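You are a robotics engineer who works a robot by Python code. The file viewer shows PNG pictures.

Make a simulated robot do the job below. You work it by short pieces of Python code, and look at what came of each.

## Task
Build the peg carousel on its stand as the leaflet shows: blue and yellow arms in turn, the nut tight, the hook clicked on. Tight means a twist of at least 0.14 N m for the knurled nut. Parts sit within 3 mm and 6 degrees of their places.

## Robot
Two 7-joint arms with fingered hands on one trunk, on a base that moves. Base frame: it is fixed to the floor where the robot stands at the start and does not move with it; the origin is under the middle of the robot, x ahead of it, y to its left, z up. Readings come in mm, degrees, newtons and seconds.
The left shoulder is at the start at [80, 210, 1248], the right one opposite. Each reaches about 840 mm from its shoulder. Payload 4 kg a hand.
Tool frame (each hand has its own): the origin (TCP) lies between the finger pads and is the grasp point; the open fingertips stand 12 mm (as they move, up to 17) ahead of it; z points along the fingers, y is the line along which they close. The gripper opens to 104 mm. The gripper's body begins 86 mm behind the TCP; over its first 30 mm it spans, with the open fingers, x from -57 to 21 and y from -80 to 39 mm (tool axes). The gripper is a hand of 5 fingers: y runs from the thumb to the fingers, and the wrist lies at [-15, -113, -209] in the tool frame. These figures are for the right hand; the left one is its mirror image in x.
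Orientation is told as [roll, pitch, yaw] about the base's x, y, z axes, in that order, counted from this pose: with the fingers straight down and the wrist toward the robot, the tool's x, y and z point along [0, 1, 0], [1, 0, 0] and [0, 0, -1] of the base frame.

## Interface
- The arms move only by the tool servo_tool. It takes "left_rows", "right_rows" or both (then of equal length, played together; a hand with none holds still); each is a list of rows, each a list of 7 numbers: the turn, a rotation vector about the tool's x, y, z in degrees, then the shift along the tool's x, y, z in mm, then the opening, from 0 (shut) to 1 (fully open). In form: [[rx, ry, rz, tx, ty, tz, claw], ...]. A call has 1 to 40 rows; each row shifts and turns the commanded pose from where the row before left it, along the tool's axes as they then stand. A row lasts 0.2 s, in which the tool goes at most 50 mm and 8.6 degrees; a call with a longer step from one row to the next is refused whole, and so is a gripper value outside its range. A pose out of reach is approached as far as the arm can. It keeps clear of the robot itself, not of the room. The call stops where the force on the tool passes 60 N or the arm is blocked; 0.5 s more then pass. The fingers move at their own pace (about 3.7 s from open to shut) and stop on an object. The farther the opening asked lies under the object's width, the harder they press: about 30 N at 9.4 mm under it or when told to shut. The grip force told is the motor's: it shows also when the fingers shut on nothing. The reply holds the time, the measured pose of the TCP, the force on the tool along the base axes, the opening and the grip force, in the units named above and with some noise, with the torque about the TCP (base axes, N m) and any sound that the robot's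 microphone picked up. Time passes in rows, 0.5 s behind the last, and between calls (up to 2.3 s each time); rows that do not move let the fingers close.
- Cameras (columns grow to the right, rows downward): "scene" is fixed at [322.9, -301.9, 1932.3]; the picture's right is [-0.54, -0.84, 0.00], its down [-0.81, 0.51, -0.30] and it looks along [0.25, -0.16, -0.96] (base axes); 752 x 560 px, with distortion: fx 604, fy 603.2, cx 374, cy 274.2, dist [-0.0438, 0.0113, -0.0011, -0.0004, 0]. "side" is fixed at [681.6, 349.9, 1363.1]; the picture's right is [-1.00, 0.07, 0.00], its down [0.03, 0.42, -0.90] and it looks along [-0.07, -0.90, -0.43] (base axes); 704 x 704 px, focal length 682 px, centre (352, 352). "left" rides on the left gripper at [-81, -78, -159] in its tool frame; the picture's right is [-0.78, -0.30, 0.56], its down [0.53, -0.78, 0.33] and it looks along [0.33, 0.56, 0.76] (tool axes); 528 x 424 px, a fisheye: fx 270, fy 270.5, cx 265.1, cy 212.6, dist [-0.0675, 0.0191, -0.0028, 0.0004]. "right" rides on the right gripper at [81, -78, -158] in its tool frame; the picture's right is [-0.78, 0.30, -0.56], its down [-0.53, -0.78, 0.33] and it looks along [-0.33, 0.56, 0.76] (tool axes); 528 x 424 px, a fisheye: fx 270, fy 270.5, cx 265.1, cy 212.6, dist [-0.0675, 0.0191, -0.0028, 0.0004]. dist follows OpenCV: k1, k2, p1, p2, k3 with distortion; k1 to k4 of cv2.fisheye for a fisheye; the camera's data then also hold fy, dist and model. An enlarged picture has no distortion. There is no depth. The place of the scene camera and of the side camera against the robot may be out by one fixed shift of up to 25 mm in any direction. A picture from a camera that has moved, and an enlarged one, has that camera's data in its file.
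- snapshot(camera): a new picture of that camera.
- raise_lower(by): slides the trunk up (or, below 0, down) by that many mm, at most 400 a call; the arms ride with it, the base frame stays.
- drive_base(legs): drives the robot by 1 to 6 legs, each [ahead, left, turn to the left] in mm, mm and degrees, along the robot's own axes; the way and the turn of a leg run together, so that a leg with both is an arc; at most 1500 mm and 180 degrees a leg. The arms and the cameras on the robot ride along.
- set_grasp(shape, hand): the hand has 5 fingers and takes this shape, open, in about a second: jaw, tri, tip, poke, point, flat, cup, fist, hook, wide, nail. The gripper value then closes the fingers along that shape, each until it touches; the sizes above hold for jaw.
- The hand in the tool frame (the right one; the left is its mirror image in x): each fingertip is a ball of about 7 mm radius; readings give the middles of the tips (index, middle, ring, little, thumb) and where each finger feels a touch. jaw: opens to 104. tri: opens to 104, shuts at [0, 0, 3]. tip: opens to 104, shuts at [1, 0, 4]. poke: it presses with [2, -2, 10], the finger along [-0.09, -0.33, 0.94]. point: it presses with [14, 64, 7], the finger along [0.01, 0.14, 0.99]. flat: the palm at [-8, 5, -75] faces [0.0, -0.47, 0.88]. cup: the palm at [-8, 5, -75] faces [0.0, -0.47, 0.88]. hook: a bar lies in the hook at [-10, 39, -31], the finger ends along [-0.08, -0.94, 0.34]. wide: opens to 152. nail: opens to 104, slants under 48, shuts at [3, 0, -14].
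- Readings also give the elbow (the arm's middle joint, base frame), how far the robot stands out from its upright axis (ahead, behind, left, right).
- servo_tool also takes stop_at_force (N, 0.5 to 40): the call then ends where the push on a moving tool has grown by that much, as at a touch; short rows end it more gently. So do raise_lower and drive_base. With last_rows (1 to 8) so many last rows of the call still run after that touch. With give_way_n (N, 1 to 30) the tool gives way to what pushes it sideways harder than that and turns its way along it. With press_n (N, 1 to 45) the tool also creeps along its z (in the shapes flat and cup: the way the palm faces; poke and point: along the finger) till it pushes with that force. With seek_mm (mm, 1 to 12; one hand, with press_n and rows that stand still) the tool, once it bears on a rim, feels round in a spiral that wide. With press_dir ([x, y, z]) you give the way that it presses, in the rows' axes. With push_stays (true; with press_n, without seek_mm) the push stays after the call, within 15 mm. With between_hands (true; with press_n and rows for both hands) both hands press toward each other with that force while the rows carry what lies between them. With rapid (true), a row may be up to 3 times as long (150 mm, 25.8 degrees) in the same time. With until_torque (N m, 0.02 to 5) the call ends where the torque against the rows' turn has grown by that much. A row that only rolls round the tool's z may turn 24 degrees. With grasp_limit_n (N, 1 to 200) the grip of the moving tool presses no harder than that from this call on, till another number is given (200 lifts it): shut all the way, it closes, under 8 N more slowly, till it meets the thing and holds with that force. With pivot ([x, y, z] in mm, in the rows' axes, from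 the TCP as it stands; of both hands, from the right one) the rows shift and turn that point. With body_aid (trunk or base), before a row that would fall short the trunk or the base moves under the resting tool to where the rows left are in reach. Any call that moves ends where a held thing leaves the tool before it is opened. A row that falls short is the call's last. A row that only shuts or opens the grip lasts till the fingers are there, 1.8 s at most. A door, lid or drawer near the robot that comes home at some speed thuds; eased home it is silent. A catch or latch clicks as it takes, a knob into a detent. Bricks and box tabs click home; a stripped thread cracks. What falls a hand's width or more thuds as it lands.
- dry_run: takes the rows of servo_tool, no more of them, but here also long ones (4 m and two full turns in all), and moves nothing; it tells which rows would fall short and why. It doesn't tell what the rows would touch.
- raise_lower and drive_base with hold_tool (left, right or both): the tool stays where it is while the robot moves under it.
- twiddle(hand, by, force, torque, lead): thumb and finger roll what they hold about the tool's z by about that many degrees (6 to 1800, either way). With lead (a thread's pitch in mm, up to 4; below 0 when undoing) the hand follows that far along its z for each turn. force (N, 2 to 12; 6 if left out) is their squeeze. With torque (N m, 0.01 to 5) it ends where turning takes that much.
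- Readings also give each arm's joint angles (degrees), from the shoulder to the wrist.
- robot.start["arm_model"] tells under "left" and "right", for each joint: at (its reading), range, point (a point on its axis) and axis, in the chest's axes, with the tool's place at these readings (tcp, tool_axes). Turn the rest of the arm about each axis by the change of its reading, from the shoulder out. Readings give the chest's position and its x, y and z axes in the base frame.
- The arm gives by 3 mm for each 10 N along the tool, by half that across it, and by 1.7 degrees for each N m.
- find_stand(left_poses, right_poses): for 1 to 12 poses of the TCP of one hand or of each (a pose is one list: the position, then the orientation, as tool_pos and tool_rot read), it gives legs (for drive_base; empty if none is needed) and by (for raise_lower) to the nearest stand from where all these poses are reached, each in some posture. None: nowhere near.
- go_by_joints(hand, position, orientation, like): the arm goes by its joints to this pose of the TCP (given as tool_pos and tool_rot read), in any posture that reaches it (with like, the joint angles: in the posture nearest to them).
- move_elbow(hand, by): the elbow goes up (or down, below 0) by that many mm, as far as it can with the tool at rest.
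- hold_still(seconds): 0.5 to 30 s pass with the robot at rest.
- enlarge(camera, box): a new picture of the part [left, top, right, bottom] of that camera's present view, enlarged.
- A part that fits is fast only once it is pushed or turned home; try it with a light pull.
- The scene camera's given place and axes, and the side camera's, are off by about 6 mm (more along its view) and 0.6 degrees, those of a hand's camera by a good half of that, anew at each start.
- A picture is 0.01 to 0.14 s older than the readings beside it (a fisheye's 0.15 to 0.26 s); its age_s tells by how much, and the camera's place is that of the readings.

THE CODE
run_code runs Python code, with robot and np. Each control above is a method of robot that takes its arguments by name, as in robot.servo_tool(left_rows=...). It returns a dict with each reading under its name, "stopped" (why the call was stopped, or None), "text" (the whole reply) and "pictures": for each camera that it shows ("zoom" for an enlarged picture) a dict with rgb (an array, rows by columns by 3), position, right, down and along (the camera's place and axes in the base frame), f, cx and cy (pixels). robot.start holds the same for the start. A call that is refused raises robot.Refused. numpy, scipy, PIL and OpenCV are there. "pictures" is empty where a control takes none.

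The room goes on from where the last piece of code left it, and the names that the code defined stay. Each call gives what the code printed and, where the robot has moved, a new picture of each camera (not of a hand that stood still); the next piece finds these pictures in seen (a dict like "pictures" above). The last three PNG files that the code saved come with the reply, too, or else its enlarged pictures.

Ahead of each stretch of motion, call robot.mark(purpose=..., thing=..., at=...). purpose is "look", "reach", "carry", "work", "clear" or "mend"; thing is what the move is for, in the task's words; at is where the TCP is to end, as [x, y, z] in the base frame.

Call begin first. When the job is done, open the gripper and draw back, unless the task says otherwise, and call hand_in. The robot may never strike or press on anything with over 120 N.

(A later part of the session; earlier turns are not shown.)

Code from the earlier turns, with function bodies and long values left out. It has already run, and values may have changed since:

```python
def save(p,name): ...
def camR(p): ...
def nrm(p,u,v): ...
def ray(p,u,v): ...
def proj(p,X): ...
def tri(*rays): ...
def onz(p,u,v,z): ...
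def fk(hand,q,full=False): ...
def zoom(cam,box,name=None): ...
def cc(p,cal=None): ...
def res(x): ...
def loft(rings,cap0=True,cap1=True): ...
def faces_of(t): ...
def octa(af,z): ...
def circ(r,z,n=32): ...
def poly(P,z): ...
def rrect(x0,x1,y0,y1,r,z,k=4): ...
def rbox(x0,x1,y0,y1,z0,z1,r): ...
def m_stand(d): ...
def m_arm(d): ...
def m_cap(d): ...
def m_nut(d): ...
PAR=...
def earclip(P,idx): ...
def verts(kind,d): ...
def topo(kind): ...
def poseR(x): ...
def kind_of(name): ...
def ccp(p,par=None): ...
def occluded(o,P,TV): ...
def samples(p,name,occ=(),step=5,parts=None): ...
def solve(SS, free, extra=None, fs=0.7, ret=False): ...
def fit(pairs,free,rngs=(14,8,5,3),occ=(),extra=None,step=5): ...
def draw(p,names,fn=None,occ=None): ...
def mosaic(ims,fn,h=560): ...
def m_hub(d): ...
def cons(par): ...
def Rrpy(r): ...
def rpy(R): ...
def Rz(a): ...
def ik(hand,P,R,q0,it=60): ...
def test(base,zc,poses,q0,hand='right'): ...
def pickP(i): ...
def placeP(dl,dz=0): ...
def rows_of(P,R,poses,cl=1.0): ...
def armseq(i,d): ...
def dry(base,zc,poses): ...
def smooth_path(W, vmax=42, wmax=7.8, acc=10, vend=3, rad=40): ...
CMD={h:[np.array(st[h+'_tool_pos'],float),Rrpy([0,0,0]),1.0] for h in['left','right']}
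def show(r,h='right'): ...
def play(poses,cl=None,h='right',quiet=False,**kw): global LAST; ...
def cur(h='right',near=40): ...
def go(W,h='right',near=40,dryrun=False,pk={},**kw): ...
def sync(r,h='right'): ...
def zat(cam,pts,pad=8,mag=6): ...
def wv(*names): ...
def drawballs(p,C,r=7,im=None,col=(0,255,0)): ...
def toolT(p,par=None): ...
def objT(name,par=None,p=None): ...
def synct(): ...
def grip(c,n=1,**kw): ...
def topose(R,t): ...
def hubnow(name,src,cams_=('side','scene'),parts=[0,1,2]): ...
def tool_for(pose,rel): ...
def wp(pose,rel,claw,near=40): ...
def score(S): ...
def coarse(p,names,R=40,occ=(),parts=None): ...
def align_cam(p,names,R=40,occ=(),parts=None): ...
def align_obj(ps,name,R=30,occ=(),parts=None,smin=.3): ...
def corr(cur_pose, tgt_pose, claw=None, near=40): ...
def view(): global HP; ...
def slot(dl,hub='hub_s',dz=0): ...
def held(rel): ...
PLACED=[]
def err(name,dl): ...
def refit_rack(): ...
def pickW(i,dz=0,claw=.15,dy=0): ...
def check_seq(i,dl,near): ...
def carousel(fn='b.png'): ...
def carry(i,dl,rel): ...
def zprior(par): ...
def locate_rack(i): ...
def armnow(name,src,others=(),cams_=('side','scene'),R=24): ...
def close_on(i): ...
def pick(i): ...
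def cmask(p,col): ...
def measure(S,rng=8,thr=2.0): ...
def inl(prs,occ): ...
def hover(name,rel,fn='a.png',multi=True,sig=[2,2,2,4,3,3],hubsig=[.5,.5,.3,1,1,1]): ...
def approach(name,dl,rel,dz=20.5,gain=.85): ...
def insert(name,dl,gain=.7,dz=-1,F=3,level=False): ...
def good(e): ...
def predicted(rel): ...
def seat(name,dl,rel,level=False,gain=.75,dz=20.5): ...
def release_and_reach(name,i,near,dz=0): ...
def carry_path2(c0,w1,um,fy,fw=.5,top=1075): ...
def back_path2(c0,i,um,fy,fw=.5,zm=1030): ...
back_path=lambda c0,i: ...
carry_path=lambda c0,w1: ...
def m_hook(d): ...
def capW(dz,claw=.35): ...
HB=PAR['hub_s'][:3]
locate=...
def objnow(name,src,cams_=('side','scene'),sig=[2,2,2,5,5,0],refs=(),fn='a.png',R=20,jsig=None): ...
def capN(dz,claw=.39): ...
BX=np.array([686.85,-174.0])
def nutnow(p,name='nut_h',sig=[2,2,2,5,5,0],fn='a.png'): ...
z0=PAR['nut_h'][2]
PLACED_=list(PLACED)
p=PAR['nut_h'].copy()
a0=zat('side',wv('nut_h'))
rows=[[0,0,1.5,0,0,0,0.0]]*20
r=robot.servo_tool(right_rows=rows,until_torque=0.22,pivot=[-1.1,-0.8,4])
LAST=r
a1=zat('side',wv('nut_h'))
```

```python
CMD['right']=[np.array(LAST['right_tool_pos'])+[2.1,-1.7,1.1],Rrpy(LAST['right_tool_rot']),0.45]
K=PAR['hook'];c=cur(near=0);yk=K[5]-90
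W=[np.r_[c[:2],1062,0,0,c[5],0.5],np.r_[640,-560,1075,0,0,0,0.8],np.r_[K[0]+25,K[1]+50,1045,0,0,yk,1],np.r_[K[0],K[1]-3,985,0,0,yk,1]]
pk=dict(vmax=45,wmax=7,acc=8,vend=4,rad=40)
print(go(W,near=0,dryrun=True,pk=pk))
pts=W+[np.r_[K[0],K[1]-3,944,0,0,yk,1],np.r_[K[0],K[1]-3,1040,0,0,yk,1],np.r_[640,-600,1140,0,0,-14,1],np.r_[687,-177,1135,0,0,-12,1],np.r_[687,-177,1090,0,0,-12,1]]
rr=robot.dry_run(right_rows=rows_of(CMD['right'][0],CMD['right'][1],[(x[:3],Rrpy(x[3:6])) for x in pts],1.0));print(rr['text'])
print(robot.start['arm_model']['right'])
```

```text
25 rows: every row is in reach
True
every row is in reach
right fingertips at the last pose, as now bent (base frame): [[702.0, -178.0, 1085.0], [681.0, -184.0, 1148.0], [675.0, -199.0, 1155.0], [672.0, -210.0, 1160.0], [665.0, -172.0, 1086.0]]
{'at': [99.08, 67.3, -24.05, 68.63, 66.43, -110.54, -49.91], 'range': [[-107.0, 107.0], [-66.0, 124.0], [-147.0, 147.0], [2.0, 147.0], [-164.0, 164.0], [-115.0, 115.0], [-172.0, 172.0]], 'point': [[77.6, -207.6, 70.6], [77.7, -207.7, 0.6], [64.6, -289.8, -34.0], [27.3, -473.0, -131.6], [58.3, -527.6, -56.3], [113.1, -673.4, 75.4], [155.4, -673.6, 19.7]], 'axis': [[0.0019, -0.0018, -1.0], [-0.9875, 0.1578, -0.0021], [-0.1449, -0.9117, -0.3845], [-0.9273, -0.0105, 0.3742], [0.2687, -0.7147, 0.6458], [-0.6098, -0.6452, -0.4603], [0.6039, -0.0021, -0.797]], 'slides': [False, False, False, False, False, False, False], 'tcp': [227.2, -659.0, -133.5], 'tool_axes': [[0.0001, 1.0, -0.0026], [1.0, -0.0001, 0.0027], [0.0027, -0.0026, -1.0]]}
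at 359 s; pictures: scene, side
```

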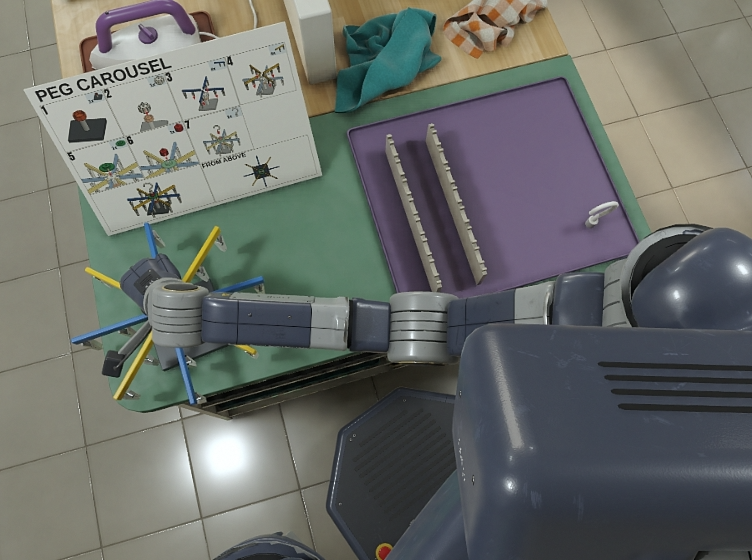

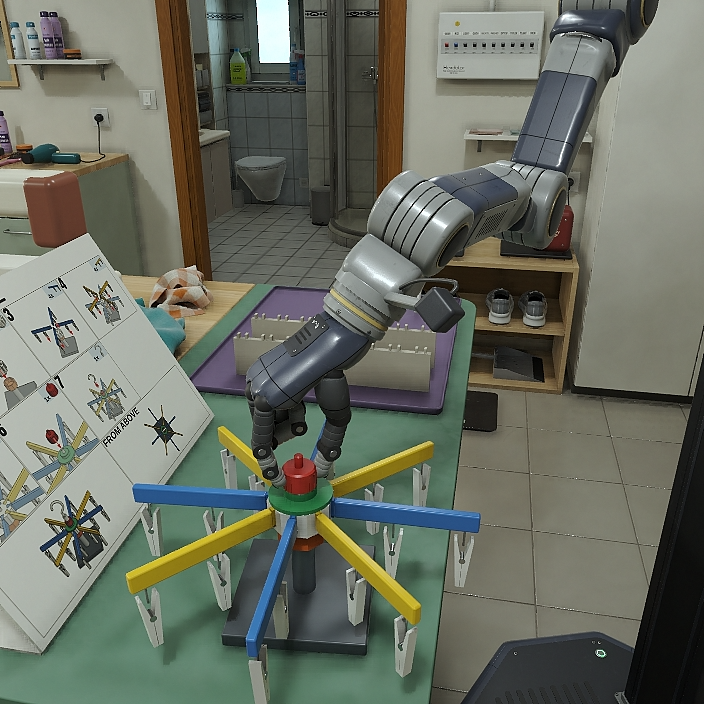

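```python
robot.mark(purpose='clear',thing='knurled nut',at=[687,-190,1062])
CMD['right'][2]=0.0
r=grip(0.42,1)
r=go([np.r_[c[:2],1045,0,0,c[5],0.6],np.r_[c[0],c[1]-20,1064,0,0,c[5]-1,0.7]],near=0,pk=dict(vmax=20,wmax=5,acc=8,vend=4,rad=15))
r=robot.set_grasp(shape='nail',hand='right');LAST=r;CMD['right'][2]=1
robot.mark(purpose='reach',thing='hook',at=[454,-913,946])
CMD['right'][0]=np.array(LAST['right_tool_pos'])+[0.5,-1.3,0];CMD['right'][1]=Rrpy(LAST['right_tool_rot'])
Pk=np.r_[K[:2],972]-Rrpy([0,0,yk])@[2.5,0,0]
W=[np.r_[620,-560,1070,0,0,0,0.55],np.r_[K[0]+25,K[1]+50,1030,0,0,yk,0.26],np.r_[Pk,0,0,yk,0.24]]
if go(W,near=0,dryrun=True,pk=pk):
    r=go(W,near=0,pk=pk);print(r['right_fingertips'])
    locate(['hook'])
```

```text
t 361.0 stop: None pos [685.0, -172.3, 1009.0] rot [1.0, -1.0, 14.5] F [-0.7, -0.4, 0.1] T [0.02, -0.01, -0.02] w 43.2 ff 0.1
   cmd [ 687.2 -173.9 1009.9] [ 1.  -1.  15.1] q [-45.3, 45.8, -9.3, 49.1, -19.1, -65.9, 46.4] elbow [408.2, -470.2, 1172.6]
    right_mean force : [-0.08, -0.12, -0.25]
    right joints allow a turn about the tool's z of : [40.0, -90.0]
t 362.7 stop: None pos [685.8, -192.5, 1062.3] rot [0.1, 0.0, 13.5] F [-0.1, -0.2, 0.0] T [0.04, 0.03, 0.0] w 74.9 ff 0.1
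   cmd [ 687.2 -193.9 1064. ] [ 0.   0.  14.1] q [-43.9, 46.5, -8.5, 59.1, -17.9, -76.7, 41.3] elbow [414.9, -471.4, 1176.8]
    right joints allow a turn about the tool's z of : [50.0, -100.0]
24 rows: every row is in reach
t 369.7 stop: None pos [454.1, -910.8, 972.2] rot [-0.1, -0.1, -16.1] F [0.0, 0.1, -0.3] T [0.03, -0.01, -0.01] w 24.4 ff 0.1
   cmd [ 454.19 -912.68  972.  ] [  0.     0.   -16.16] q [25.6, 4.4, 57.8, 100.2, 29.2, -85.2, -62.0] elbow [295.4, -610.7, 1097.8]
    right joints allow a turn about the tool's z of : [250.0, -50.0]
[[1.8, 19.6, -12.9], [-9.8, -4.0, -48.0], [-25.3, -6.9, -54.2], [-36.5, -8.4, -61.5], [2.3, -20.1, -15.4]]
(array([  0., -10.]), 0.53) [('right', 'hook', 365, 0.45)] {'j92': array([0.3 , 0.2 , 0.54, 0.06, 0.07, 0.08])}
true tool [ 454.28 -911.89  973.66] [ -0.13  -0.04 -16.24] minus reading [ 0.18 -1.09  1.46]
at 370 s; pictures: scene, right, side, a.png
```

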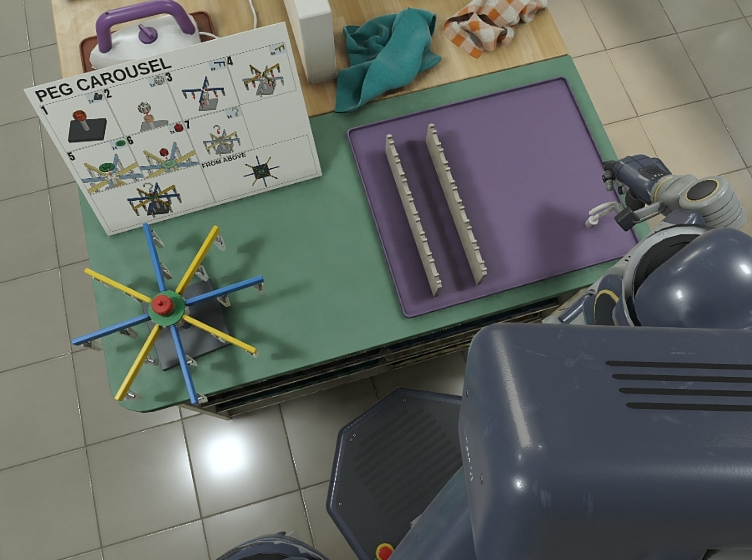

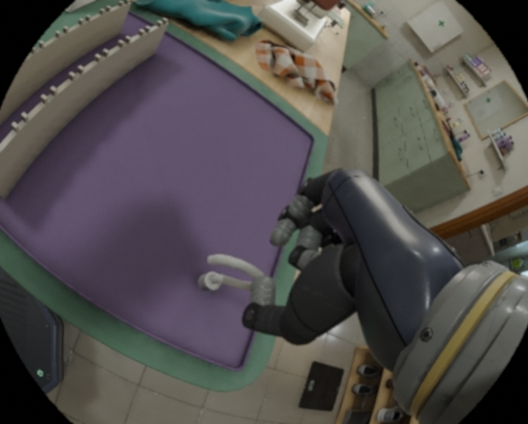

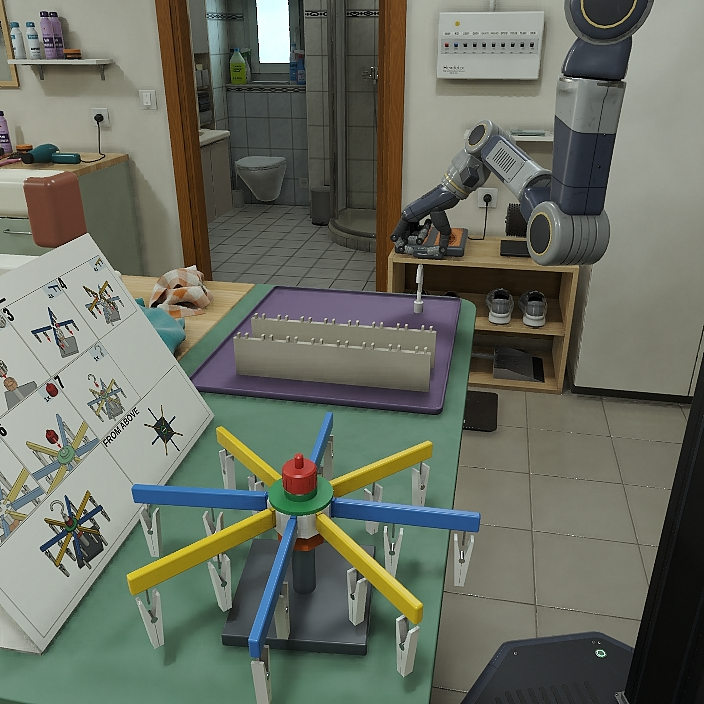

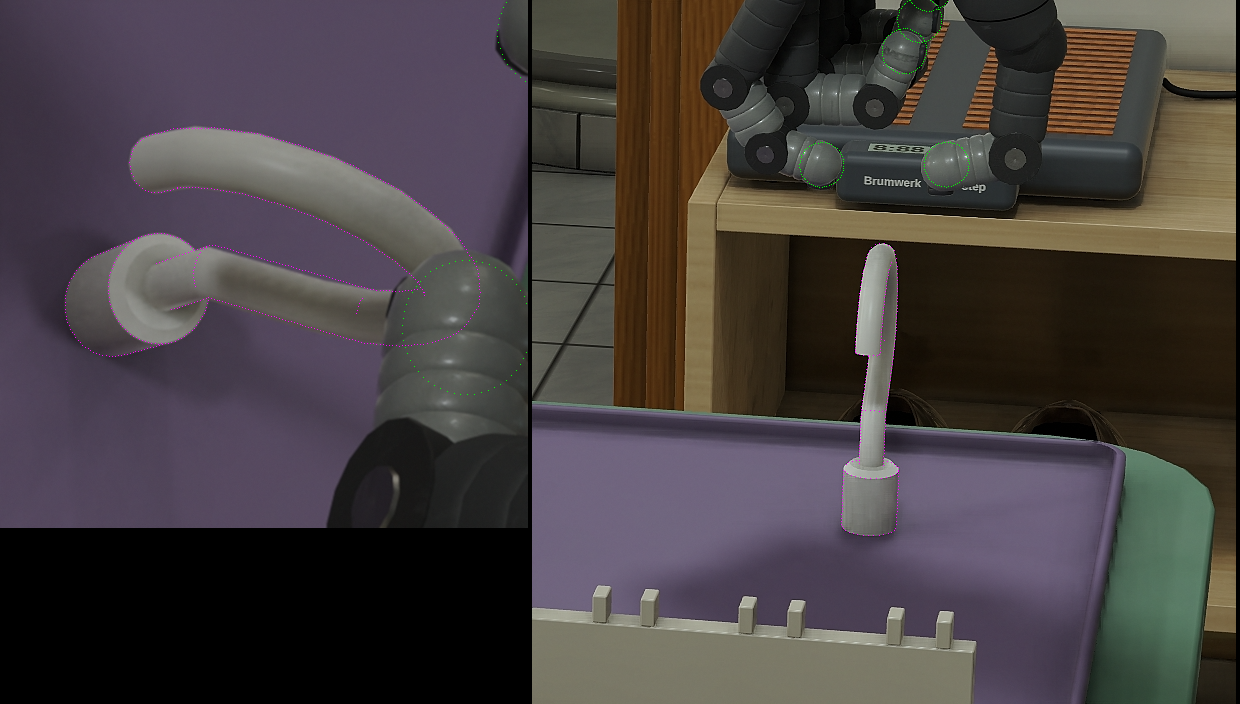

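```python
R_,t_=toolT(HP);tips=np.array(LAST['right_fingertips'])@R_.T+t_
z=zoom('side',[395,225,455,285]);from PIL import Image
im=np.clip(255*(z['rgb']/255.)**0.55,0,255).astype(np.uint8)
z2=zoom('right',[240,215,320,300]);im2=np.clip(255*(z2['rgb']/255.)**0.6,0,255).astype(np.uint8)
z3=zoom('scene',[575,170,645,240])
mosaic([Image.fromarray(im),Image.fromarray(im2),Image.fromarray(z3['rgb'])] if not isinstance(draw(z,[]),np.ndarray) else [im,im2,z3['rgb']],'a.png')
# carousel turned in its play: rotate the models first
def rot_all(a):
    for n in PLACED+['hub_s']:
        p=PAR[n];Rn=Rz(a)@poseR(p);tn=Rz(a)@(p[:3]-HB)+HB;PAR[n]=topose(Rn,tn)
HB=PAR['hub_s'][:3].copy()
rot_all(-3.3)
carousel()
```

```text
hub [ 686.94 -174.11  983.96    0.02   -0.02  -12.11]
arm7_p in slot axes (out, across, up, roll, pitch, yaw): [-0.11  0.39 -0.45  0.14  1.44 -0.08] foot [ -0.57   0.43 -18.44]
arm6_p in slot axes (out, across, up, roll, pitch, yaw): [ 0.21 -0.1   0.12  0.15  1.82 -0.16] foot [ -0.36  -0.05 -17.87]
arm3_p in slot axes (out, across, up, roll, pitch, yaw): [-0.14 -0.03 -0.29 -0.21  1.64 -0.02] foot [ -0.66  -0.1  -18.28]
arm0_p in slot axes (out, across, up, roll, pitch, yaw): [-0.45 -0.27 -0.26  0.23  1.68 -0.  ] foot [ -0.97  -0.2  -18.25]
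arm1_p in slot axes (out, across, up, roll, pitch, yaw): [-0.24 -0.34 -0.2  -0.42  1.59  0.04] foot [ -0.74  -0.47 -18.19]
arm2_p in slot axes (out, across, up, roll, pitch, yaw): [ 0.12 -0.12 -0.23  0.41  1.67 -0.  ] foot [ -0.41   0.01 -18.22]
arm4_p in slot axes (out, across, up, roll, pitch, yaw): [ 0.26  0.06 -0.19 -0.73  1.7   0.01] foot [ -0.28  -0.16 -18.18]
arm5_p in slot axes (out, across, up, roll, pitch, yaw): [ 0.6   0.24 -0.18  0.68  1.64 -0.06] foot [  0.08   0.46 -18.17]
at 370 s; pictures: a.png, b.png
```

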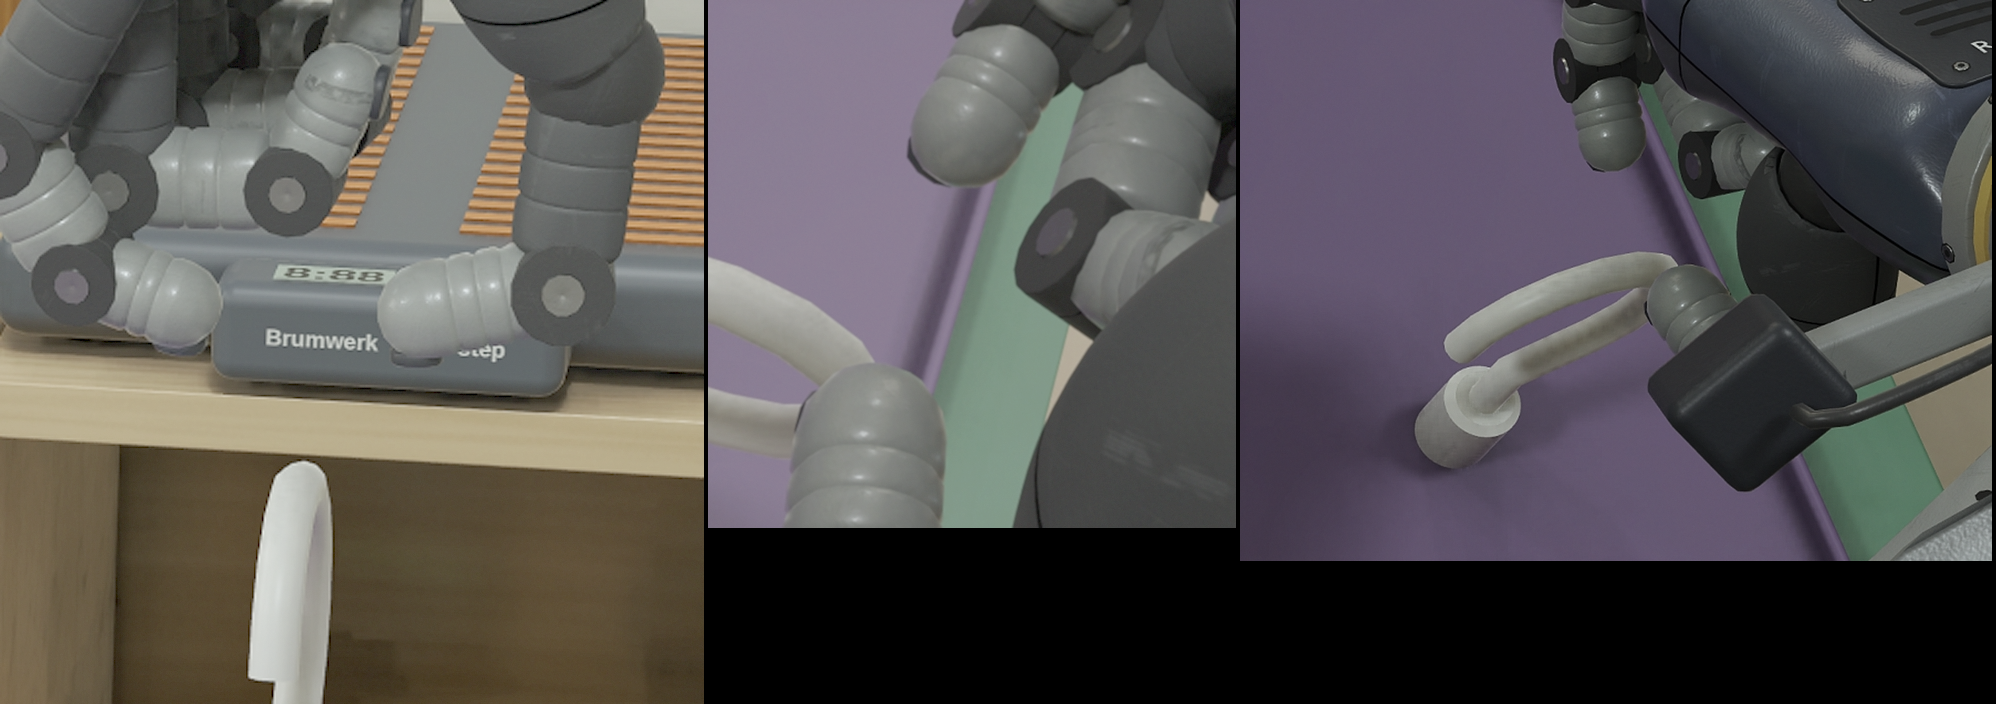

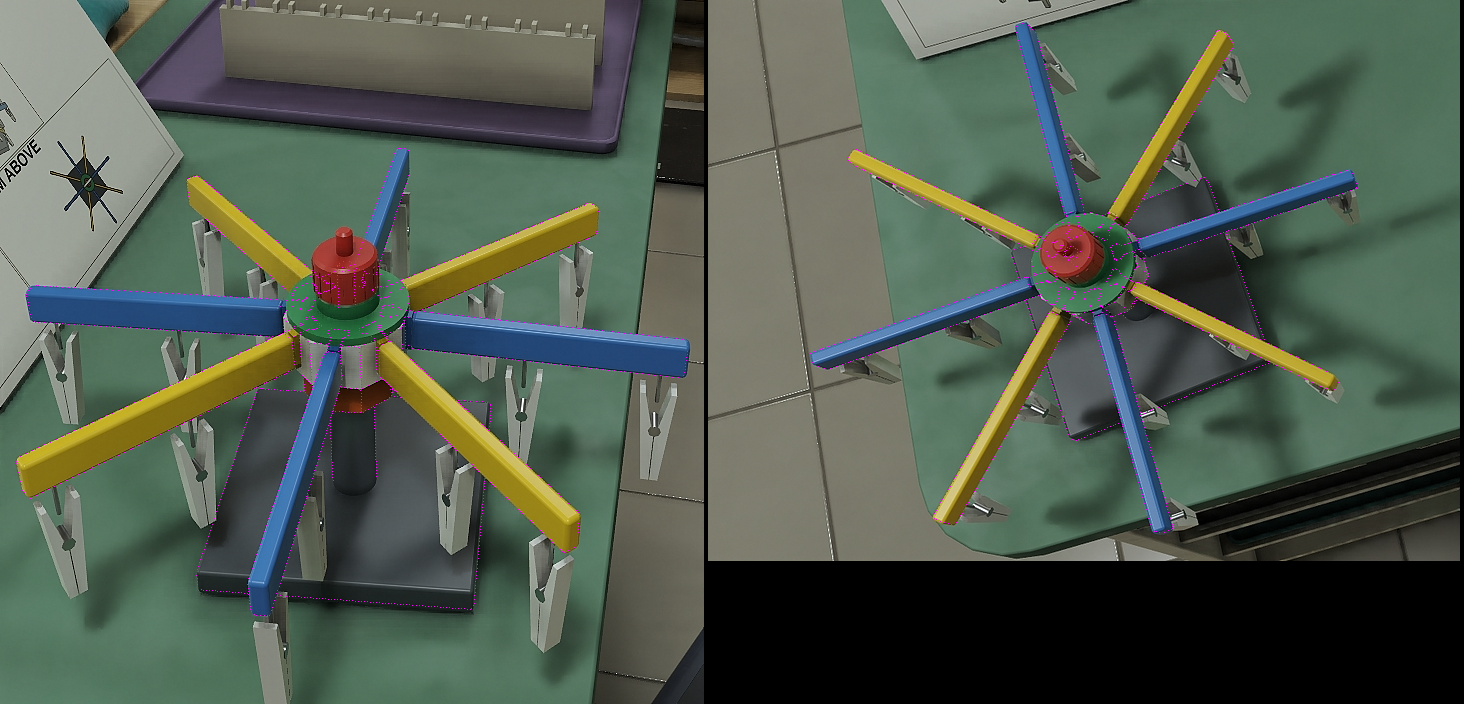

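```python
Pk=np.r_[K[:2],945.2]-Rrpy([0,0,yk])@[2.5,-0.3,0]
c=cur(near=0);w=np.r_[c[:2]+0.7*(Pk[:2]-c[:2]),Pk[2],0,0,yk,0.16]
r=go([w],near=0,pk=dict(vmax=8,wmax=1,acc=3,vend=1.5,rad=1));print(r['right_fingertips'])
locate(['hook'])
R_,t_=toolT(HP);top=K[:3]+[0,0,PAR['d_hook'][4]+PAR['d_hook'][3]];print('wire centre in tool',R_.T@(top-t_))
z=zoom('side',[395,240,450,295]);Image.fromarray(np.clip(255*(z['rgb']/255.)**0.7,0,255).astype(np.uint8)).save('b.png')
```

```text
t 371.4 stop: None pos [453.8, -910.7, 943.9] rot [-0.1, -0.1, -16.1] F [0.0, 0.6, 0.3] T [-0.04, -0.05, -0.01] w 17.2 ff 0.1
   cmd [ 454.42 -912.5   945.2 ] [  0.     0.   -16.16] q [24.9, 2.0, 57.3, 95.9, 31.3, -79.6, -63.6] elbow [280.8, -605.5, 1098.1]
    right joints allow a turn about the tool's z of : [240.0, -60.0]
[[3.0, 16.0, -13.1], [-9.8, -4.0, -48.0], [-25.3, -6.9, -54.2], [-37.2, -8.9, -61.7], [2.6, -17.8, -15.0]]
(array([  2., -10.]), 0.47) [('right', 'hook', 374, 0.39)] {'j93': array([0.3 , 0.18, 0.36, 0.06, 0.08, 0.09])}
true tool [ 454.2  -911.84  944.25] [ -0.1   -0.09 -16.19] minus reading [ 0.4  -1.14  0.35]
wire centre in tool [  1.67   0.24 -12.39]
at 371 s; pictures: scene, right, side, a.png, b.png
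```

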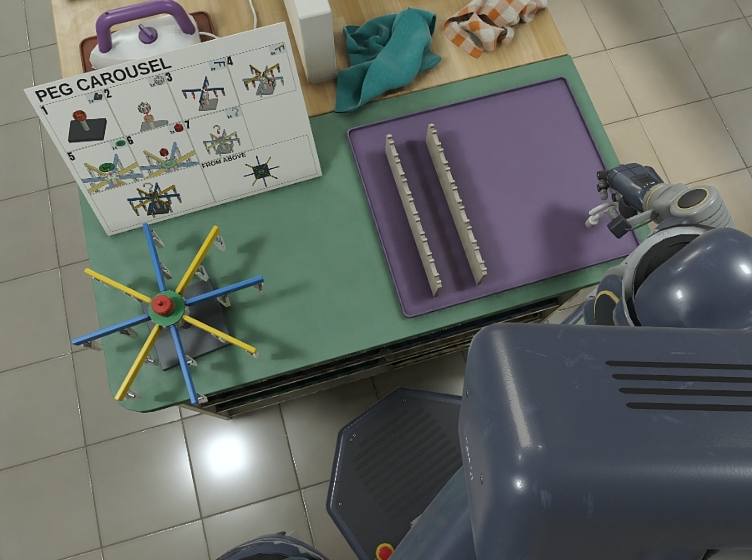

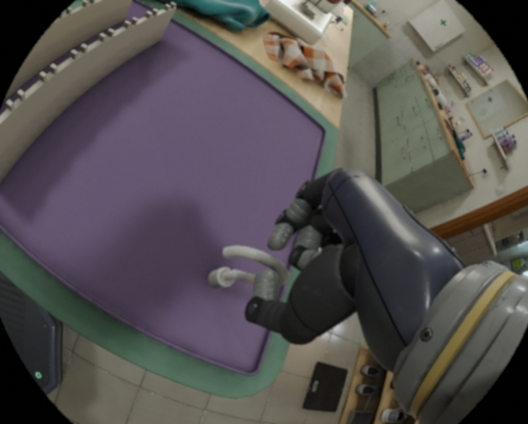

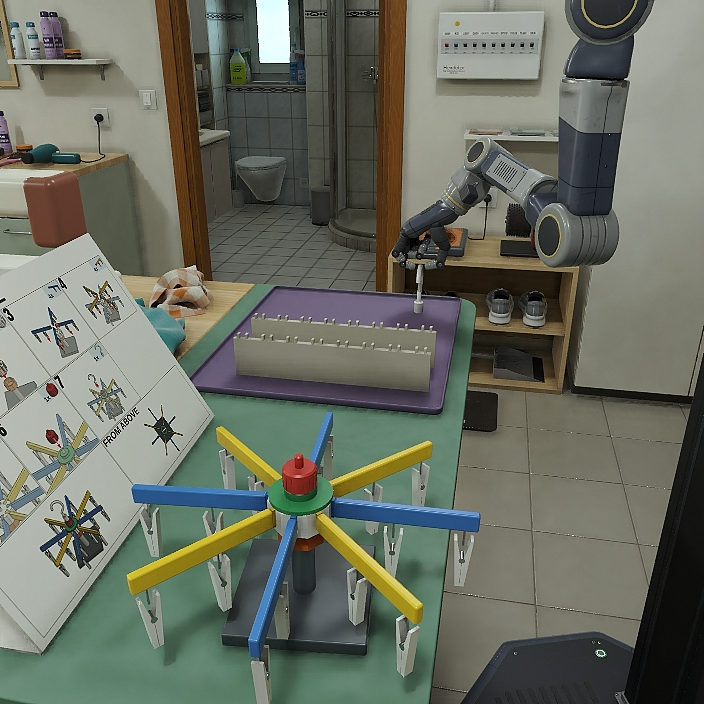

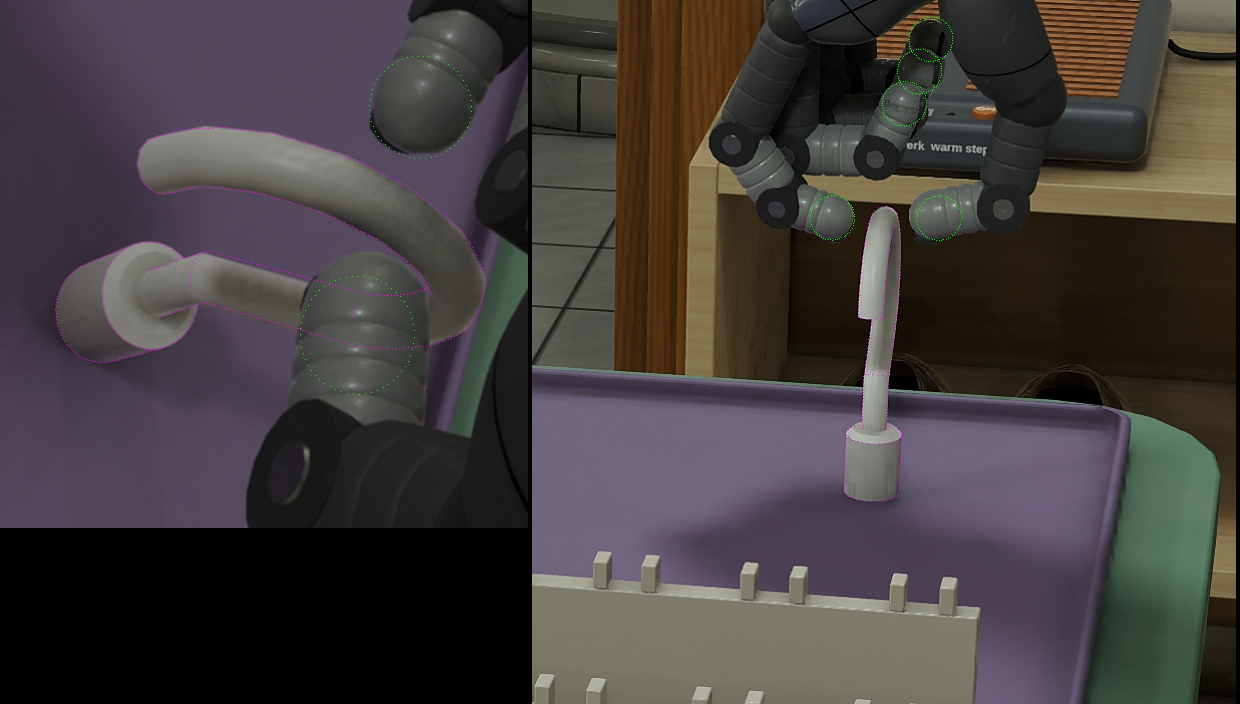

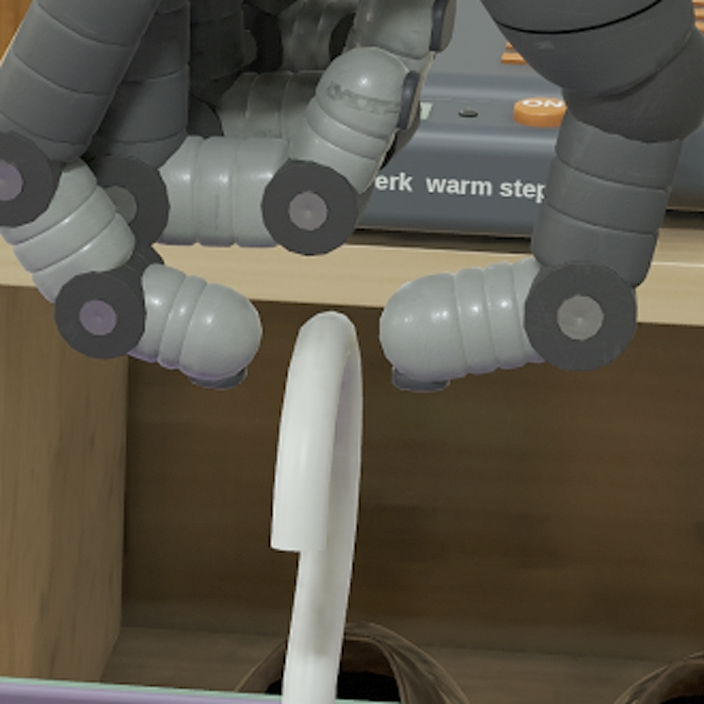

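```python
r=grip(0.0,1,grasp_limit_n=6);print(r['right_fingertips'])
keep=[np.array(CMD['right'][0]),np.array(CMD['right'][1])]
relk=objnow('hook_g',K,sig=[2,2,2,5,5,5])
def wirein(rel): return rel[1]+rel[0]@[0,0,PAR['d_hook'][4]+PAR['d_hook'][3]]
print('wire in tool',wirein(relk))
z=zoom('side',[395,240,450,295]);Image.fromarray(np.clip(255*(z['rgb']/255.)**0.7,0,255).astype(np.uint8)).save('b.png')
```

```text
t 372.7 stop: None pos [453.8, -910.7, 944.0] rot [-0.1, -0.1, -16.1] F [-0.4, -0.6, -0.8] T [-0.03, 0.0, -0.02] w 4.2 ff 6.2
   cmd [ 454.2  -911.84  944.25] [ -0.1   -0.09 -16.19] q [24.9, 2.0, 57.3, 95.9, 31.3, -79.6, -63.5] elbow [280.8, -605.5, 1098.1]
    right_mean force : [-0.21, 0.24, 0.16]
    right_touch : [[3.3, 2.2, -11.4], None, None, None, [2.3, -6.7, -13.1]]
    right joints allow a turn about the tool's z of : [240.0, -60.0]
[[3.8, 6.2, -14.2], [-8.6, -3.4, -50.2], [-25.1, -6.2, -58.8], [-36.6, -6.4, -65.7], [2.7, -9.8, -16.2]]
[('side', [0.0, -2.0], 0.57), ('scene', [0.0, 0.0], 0.42), (array([ 2., -8.]), 0.29)] [('side', 'hook_g', 195, 0.3), ('scene', 'hook_g', 201, 0.39), ('right', 'hook_g', 344, 0.44)] 
 pose [ 455.38 -910.15  865.09   -1.61    0.29   78.  ] sd [0.06 0.14 0.13 0.07 0.11 0.13] 
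 in hand [ 2.03  0.67 78.84] axis [ 0.03 -1.55]
true tool [ 454.13 -911.69  943.93] [ -0.15  -0.07 -16.15] minus reading [ 0.33 -0.99 -0.07]
wire in tool [  2.07  -1.82 -13.13]
at 373 s; pictures: scene, right, side, a.png, b.png
```

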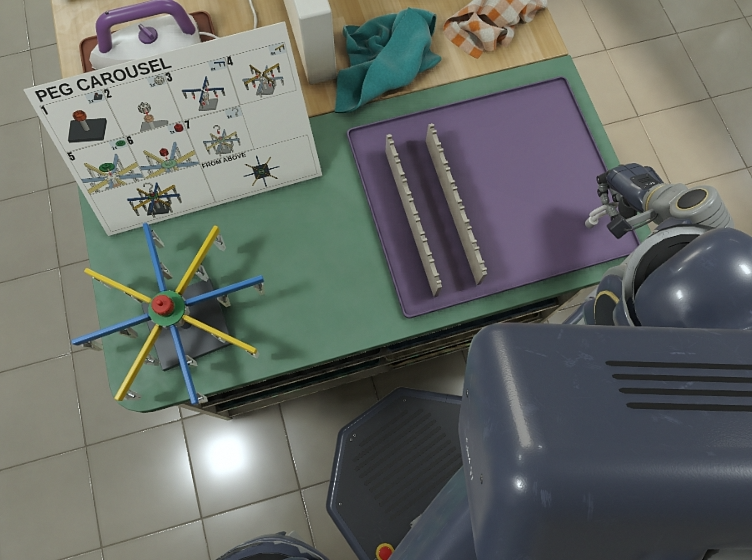

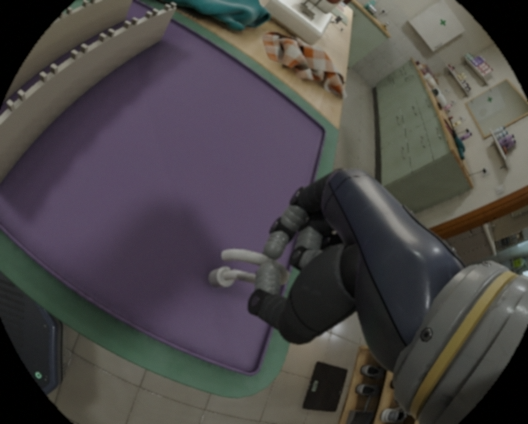

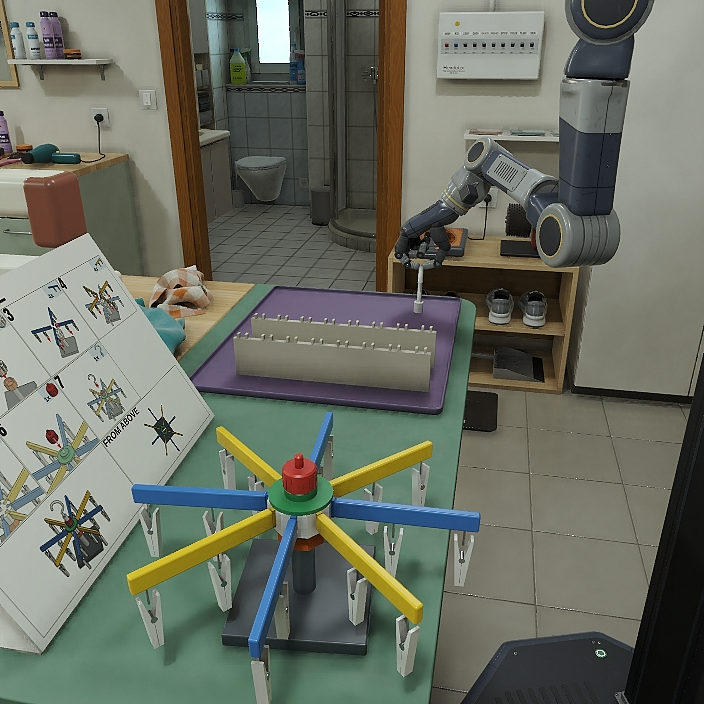

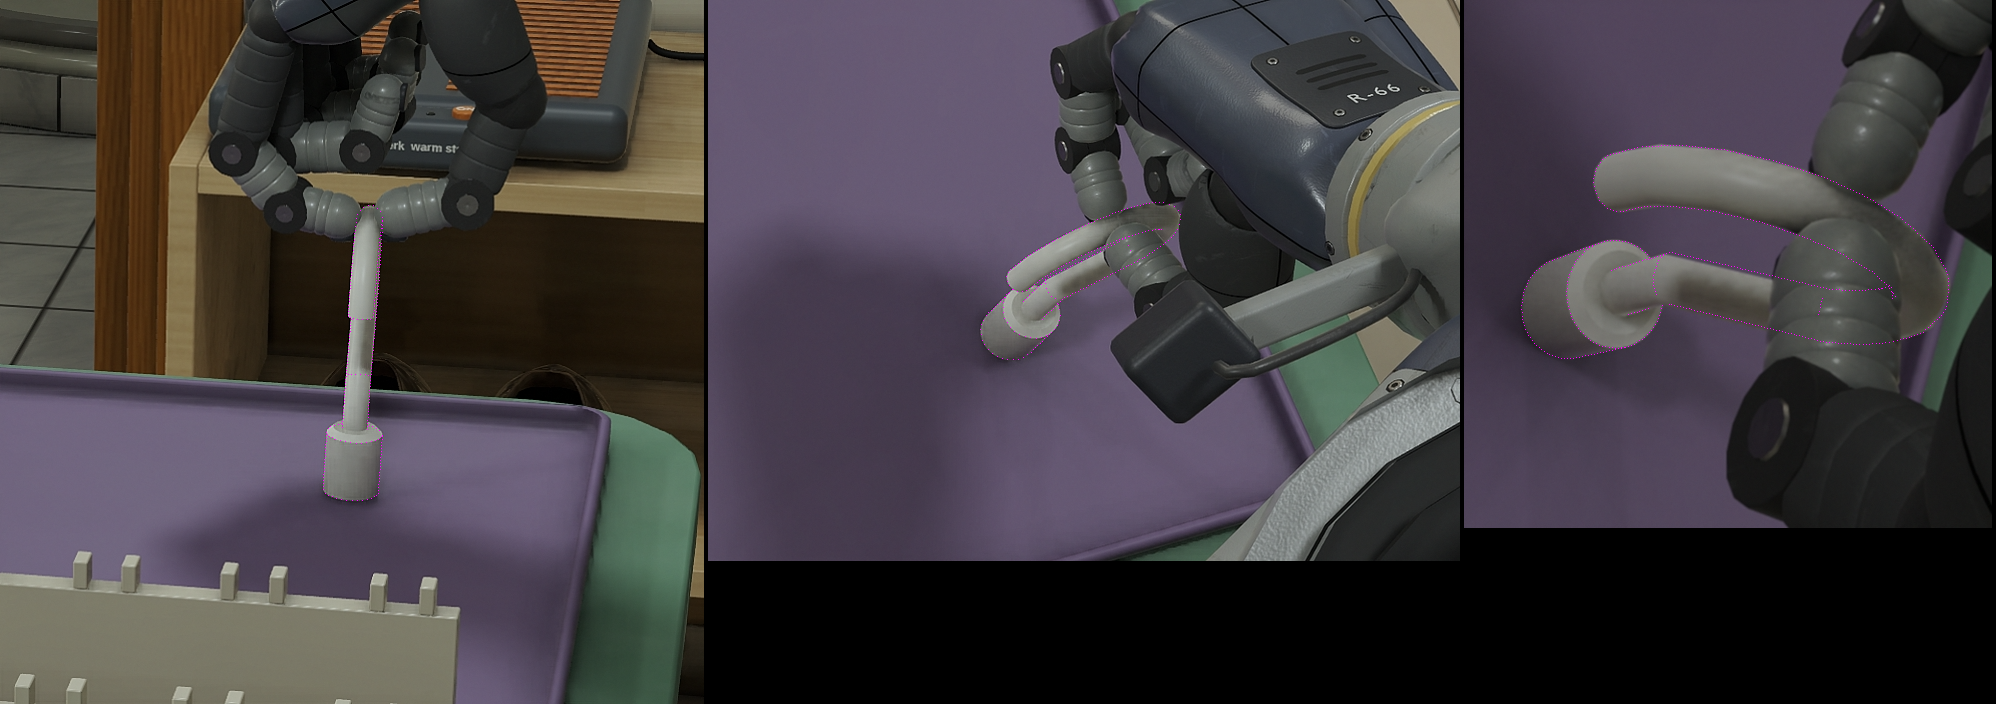

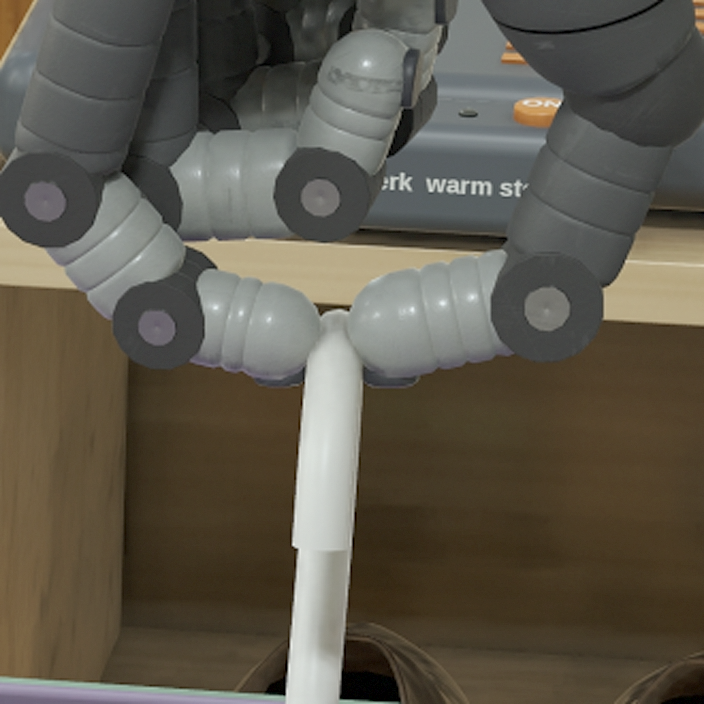

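```python
robot.mark(purpose='carry',thing='hook',at=[687,-176,1094])
c=cur(near=0);w=c.copy();w[2]+=8
r=go([w],near=0,pk=dict(vmax=4,wmax=1,acc=3,vend=2,rad=1));print(r['right_fingertips'])
p=PAR['hook_g'].copy();p[2]+=8
relk2=objnow('hook_g',p,sig=[2,2,2,5,5,5]);print('wire in tool',wirein(relk2))
```

```text
t 373.7 stop: None pos [454.0, -911.2, 953.3] rot [-0.1, -0.1, -16.2] F [0.4, 0.1, -0.3] T [0.0, 0.05, 0.04] w 2.2 ff 6.0
   cmd [ 454.13 -911.69  951.93] [ -0.15  -0.07 -16.15] q [25.2, 2.6, 57.4, 97.0, 30.7, -81.1, -63.2] elbow [286.7, -608.0, 1098.2]
    right_touch : [[2.5, 2.4, -11.5], None, None, None, [2.7, -5.0, -12.9]]
    right joints allow a turn about the tool's z of : [250.0, -60.0]
[[3.8, 6.2, -14.2], [-8.5, -3.6, -57.6], [-25.0, -5.6, -65.0], [-36.9, -6.1, -70.5], [2.2, -10.5, -14.0]]
[('side', [2.0, 2.0], 0.65), ('scene', [0.0, 2.0], 0.53), (array([ 10., -10.]), 0.31)] [('side', 'hook_g', 193, 0.22), ('scene', 'hook_g', 205, 0.41), ('right', 'hook_g', 343, 0.4)] 
 pose [ 454.37 -910.5   871.65   -0.8     0.21   78.39] sd [0.07 0.14 0.13 0.07 0.11 0.12] 
 in hand [ 1.74 -0.76 79.62] axis [ 0.05 -0.63]
true tool [ 454.4  -912.19  951.27] [ -0.09  -0.18 -16.28] minus reading [ 0.4  -0.99 -2.03]
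wire in tool [  1.83  -1.78 -12.37]
at 374 s; pictures: scene, right, side, a.png
```

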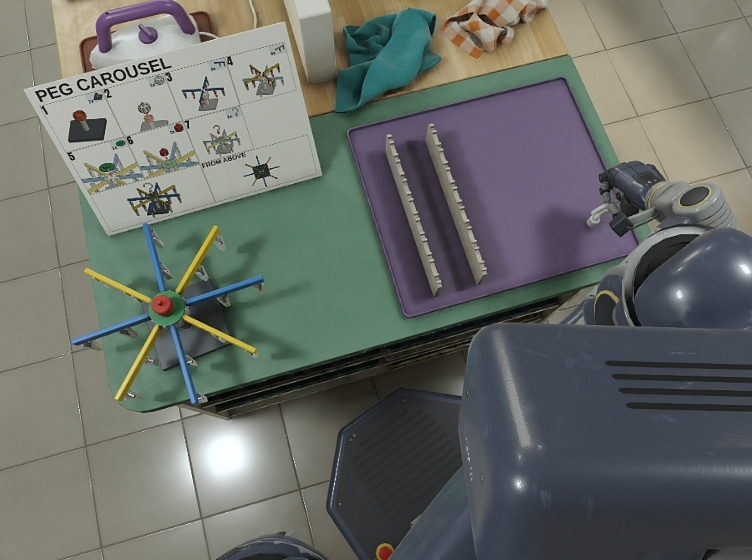

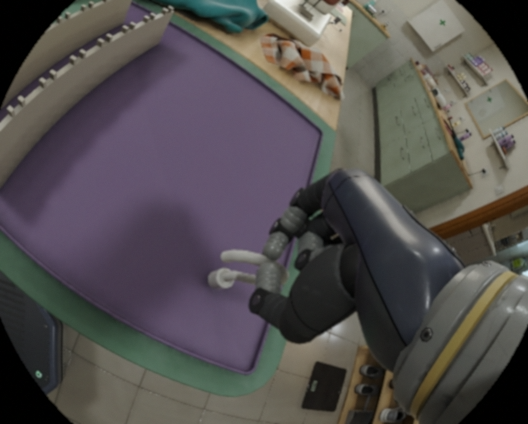

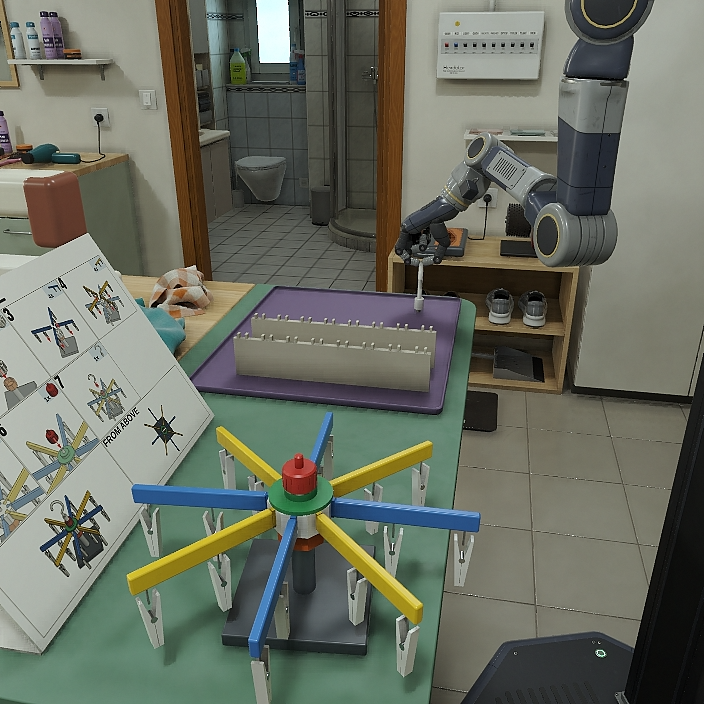

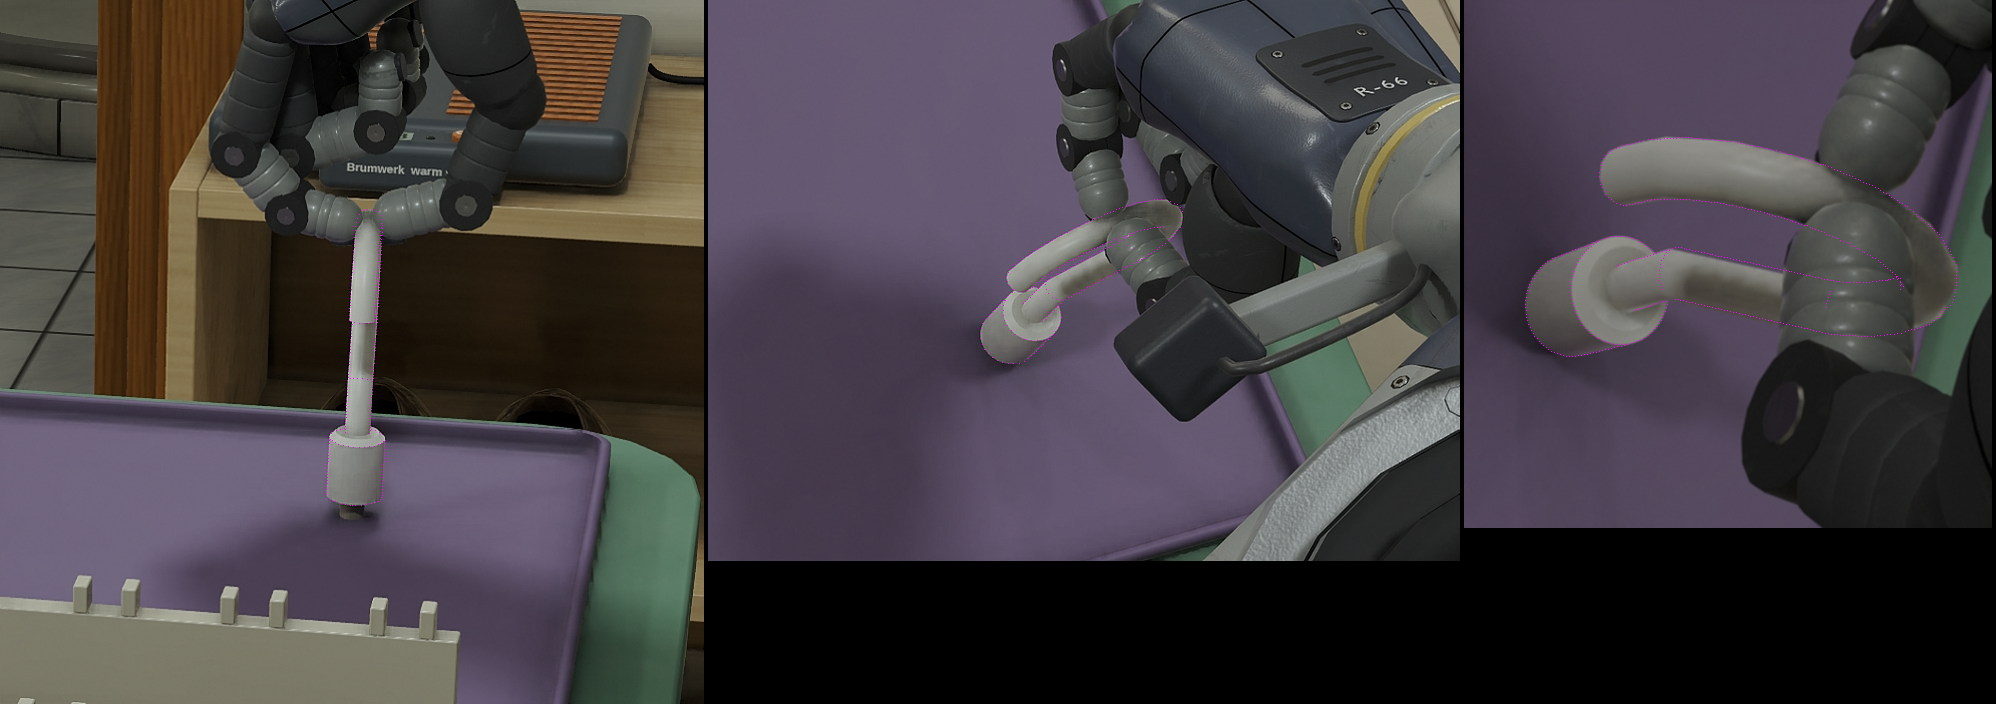

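```python
za=zoom('side',[400,240,440,280]);ha=zoom('right',[235,235,295,295])
r=robot.hold_still(seconds=2);LAST=r;show(r);print(r['right_fingertips'])
relk3=objnow('hook_g',PAR['hook_g'],sig=[2,2,2,5,5,5]);print('wire in tool',wirein(relk3))
zb=zoom('side',[400,240,440,280])
g=lambda z:Image.fromarray(np.clip(255*(z['rgb']/255.)**0.7,0,255).astype(np.uint8))
Image.fromarray(np.hstack([np.array(g(za)),np.array(g(zb))])).save('b.png')
```

```text
t 375.7 stop: None pos [454.1, -911.2, 953.2] rot [-0.1, -0.1, -16.1] F [1.0, -0.6, -0.9] T [-0.02, 0.0, 0.0] w 2.2 ff 6.2
   cmd [ 454.4  -912.19  951.27] [ -0.09  -0.18 -16.28] q [25.2, 2.6, 57.4, 97.0, 30.7, -81.1, -63.2] elbow [286.7, -608.0, 1098.2]
    right_mean force : [-0.13, 0.03, -0.13]
    right_touch : [[2.7, 2.1, -11.0], None, None, None, [3.3, -4.1, -12.6]]
[[3.8, 6.2, -14.2], [-8.5, -3.6, -57.6], [-25.0, -5.6, -65.0], [-36.9, -6.1, -70.5], [3.1, -11.0, -16.5]]
[('side', [0.0, 0.0], 0.7), ('scene', [0.0, 0.0], 0.53), (array([ 10., -16.]), 0.36)] [('side', 'hook_g', 191, 0.2), ('scene', 'hook_g', 209, 0.37), ('right', 'hook_g', 350, 0.39)] 
 pose [ 454.42 -910.6   871.64   -1.06    0.43   77.43] sd [0.06 0.14 0.13 0.06 0.11 0.12] 
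 in hand [ 1.41 -0.05 80.06] axis [ 0.25 -0.99]
true tool [ 453.98 -911.78  951.7 ] [ -0.11  -0.1  -16.26] minus reading [-0.12 -0.58 -1.5 ]
wire in tool [  1.81  -1.63 -11.92]
at 376 s; pictures: scene, side, a.png, b.png
```

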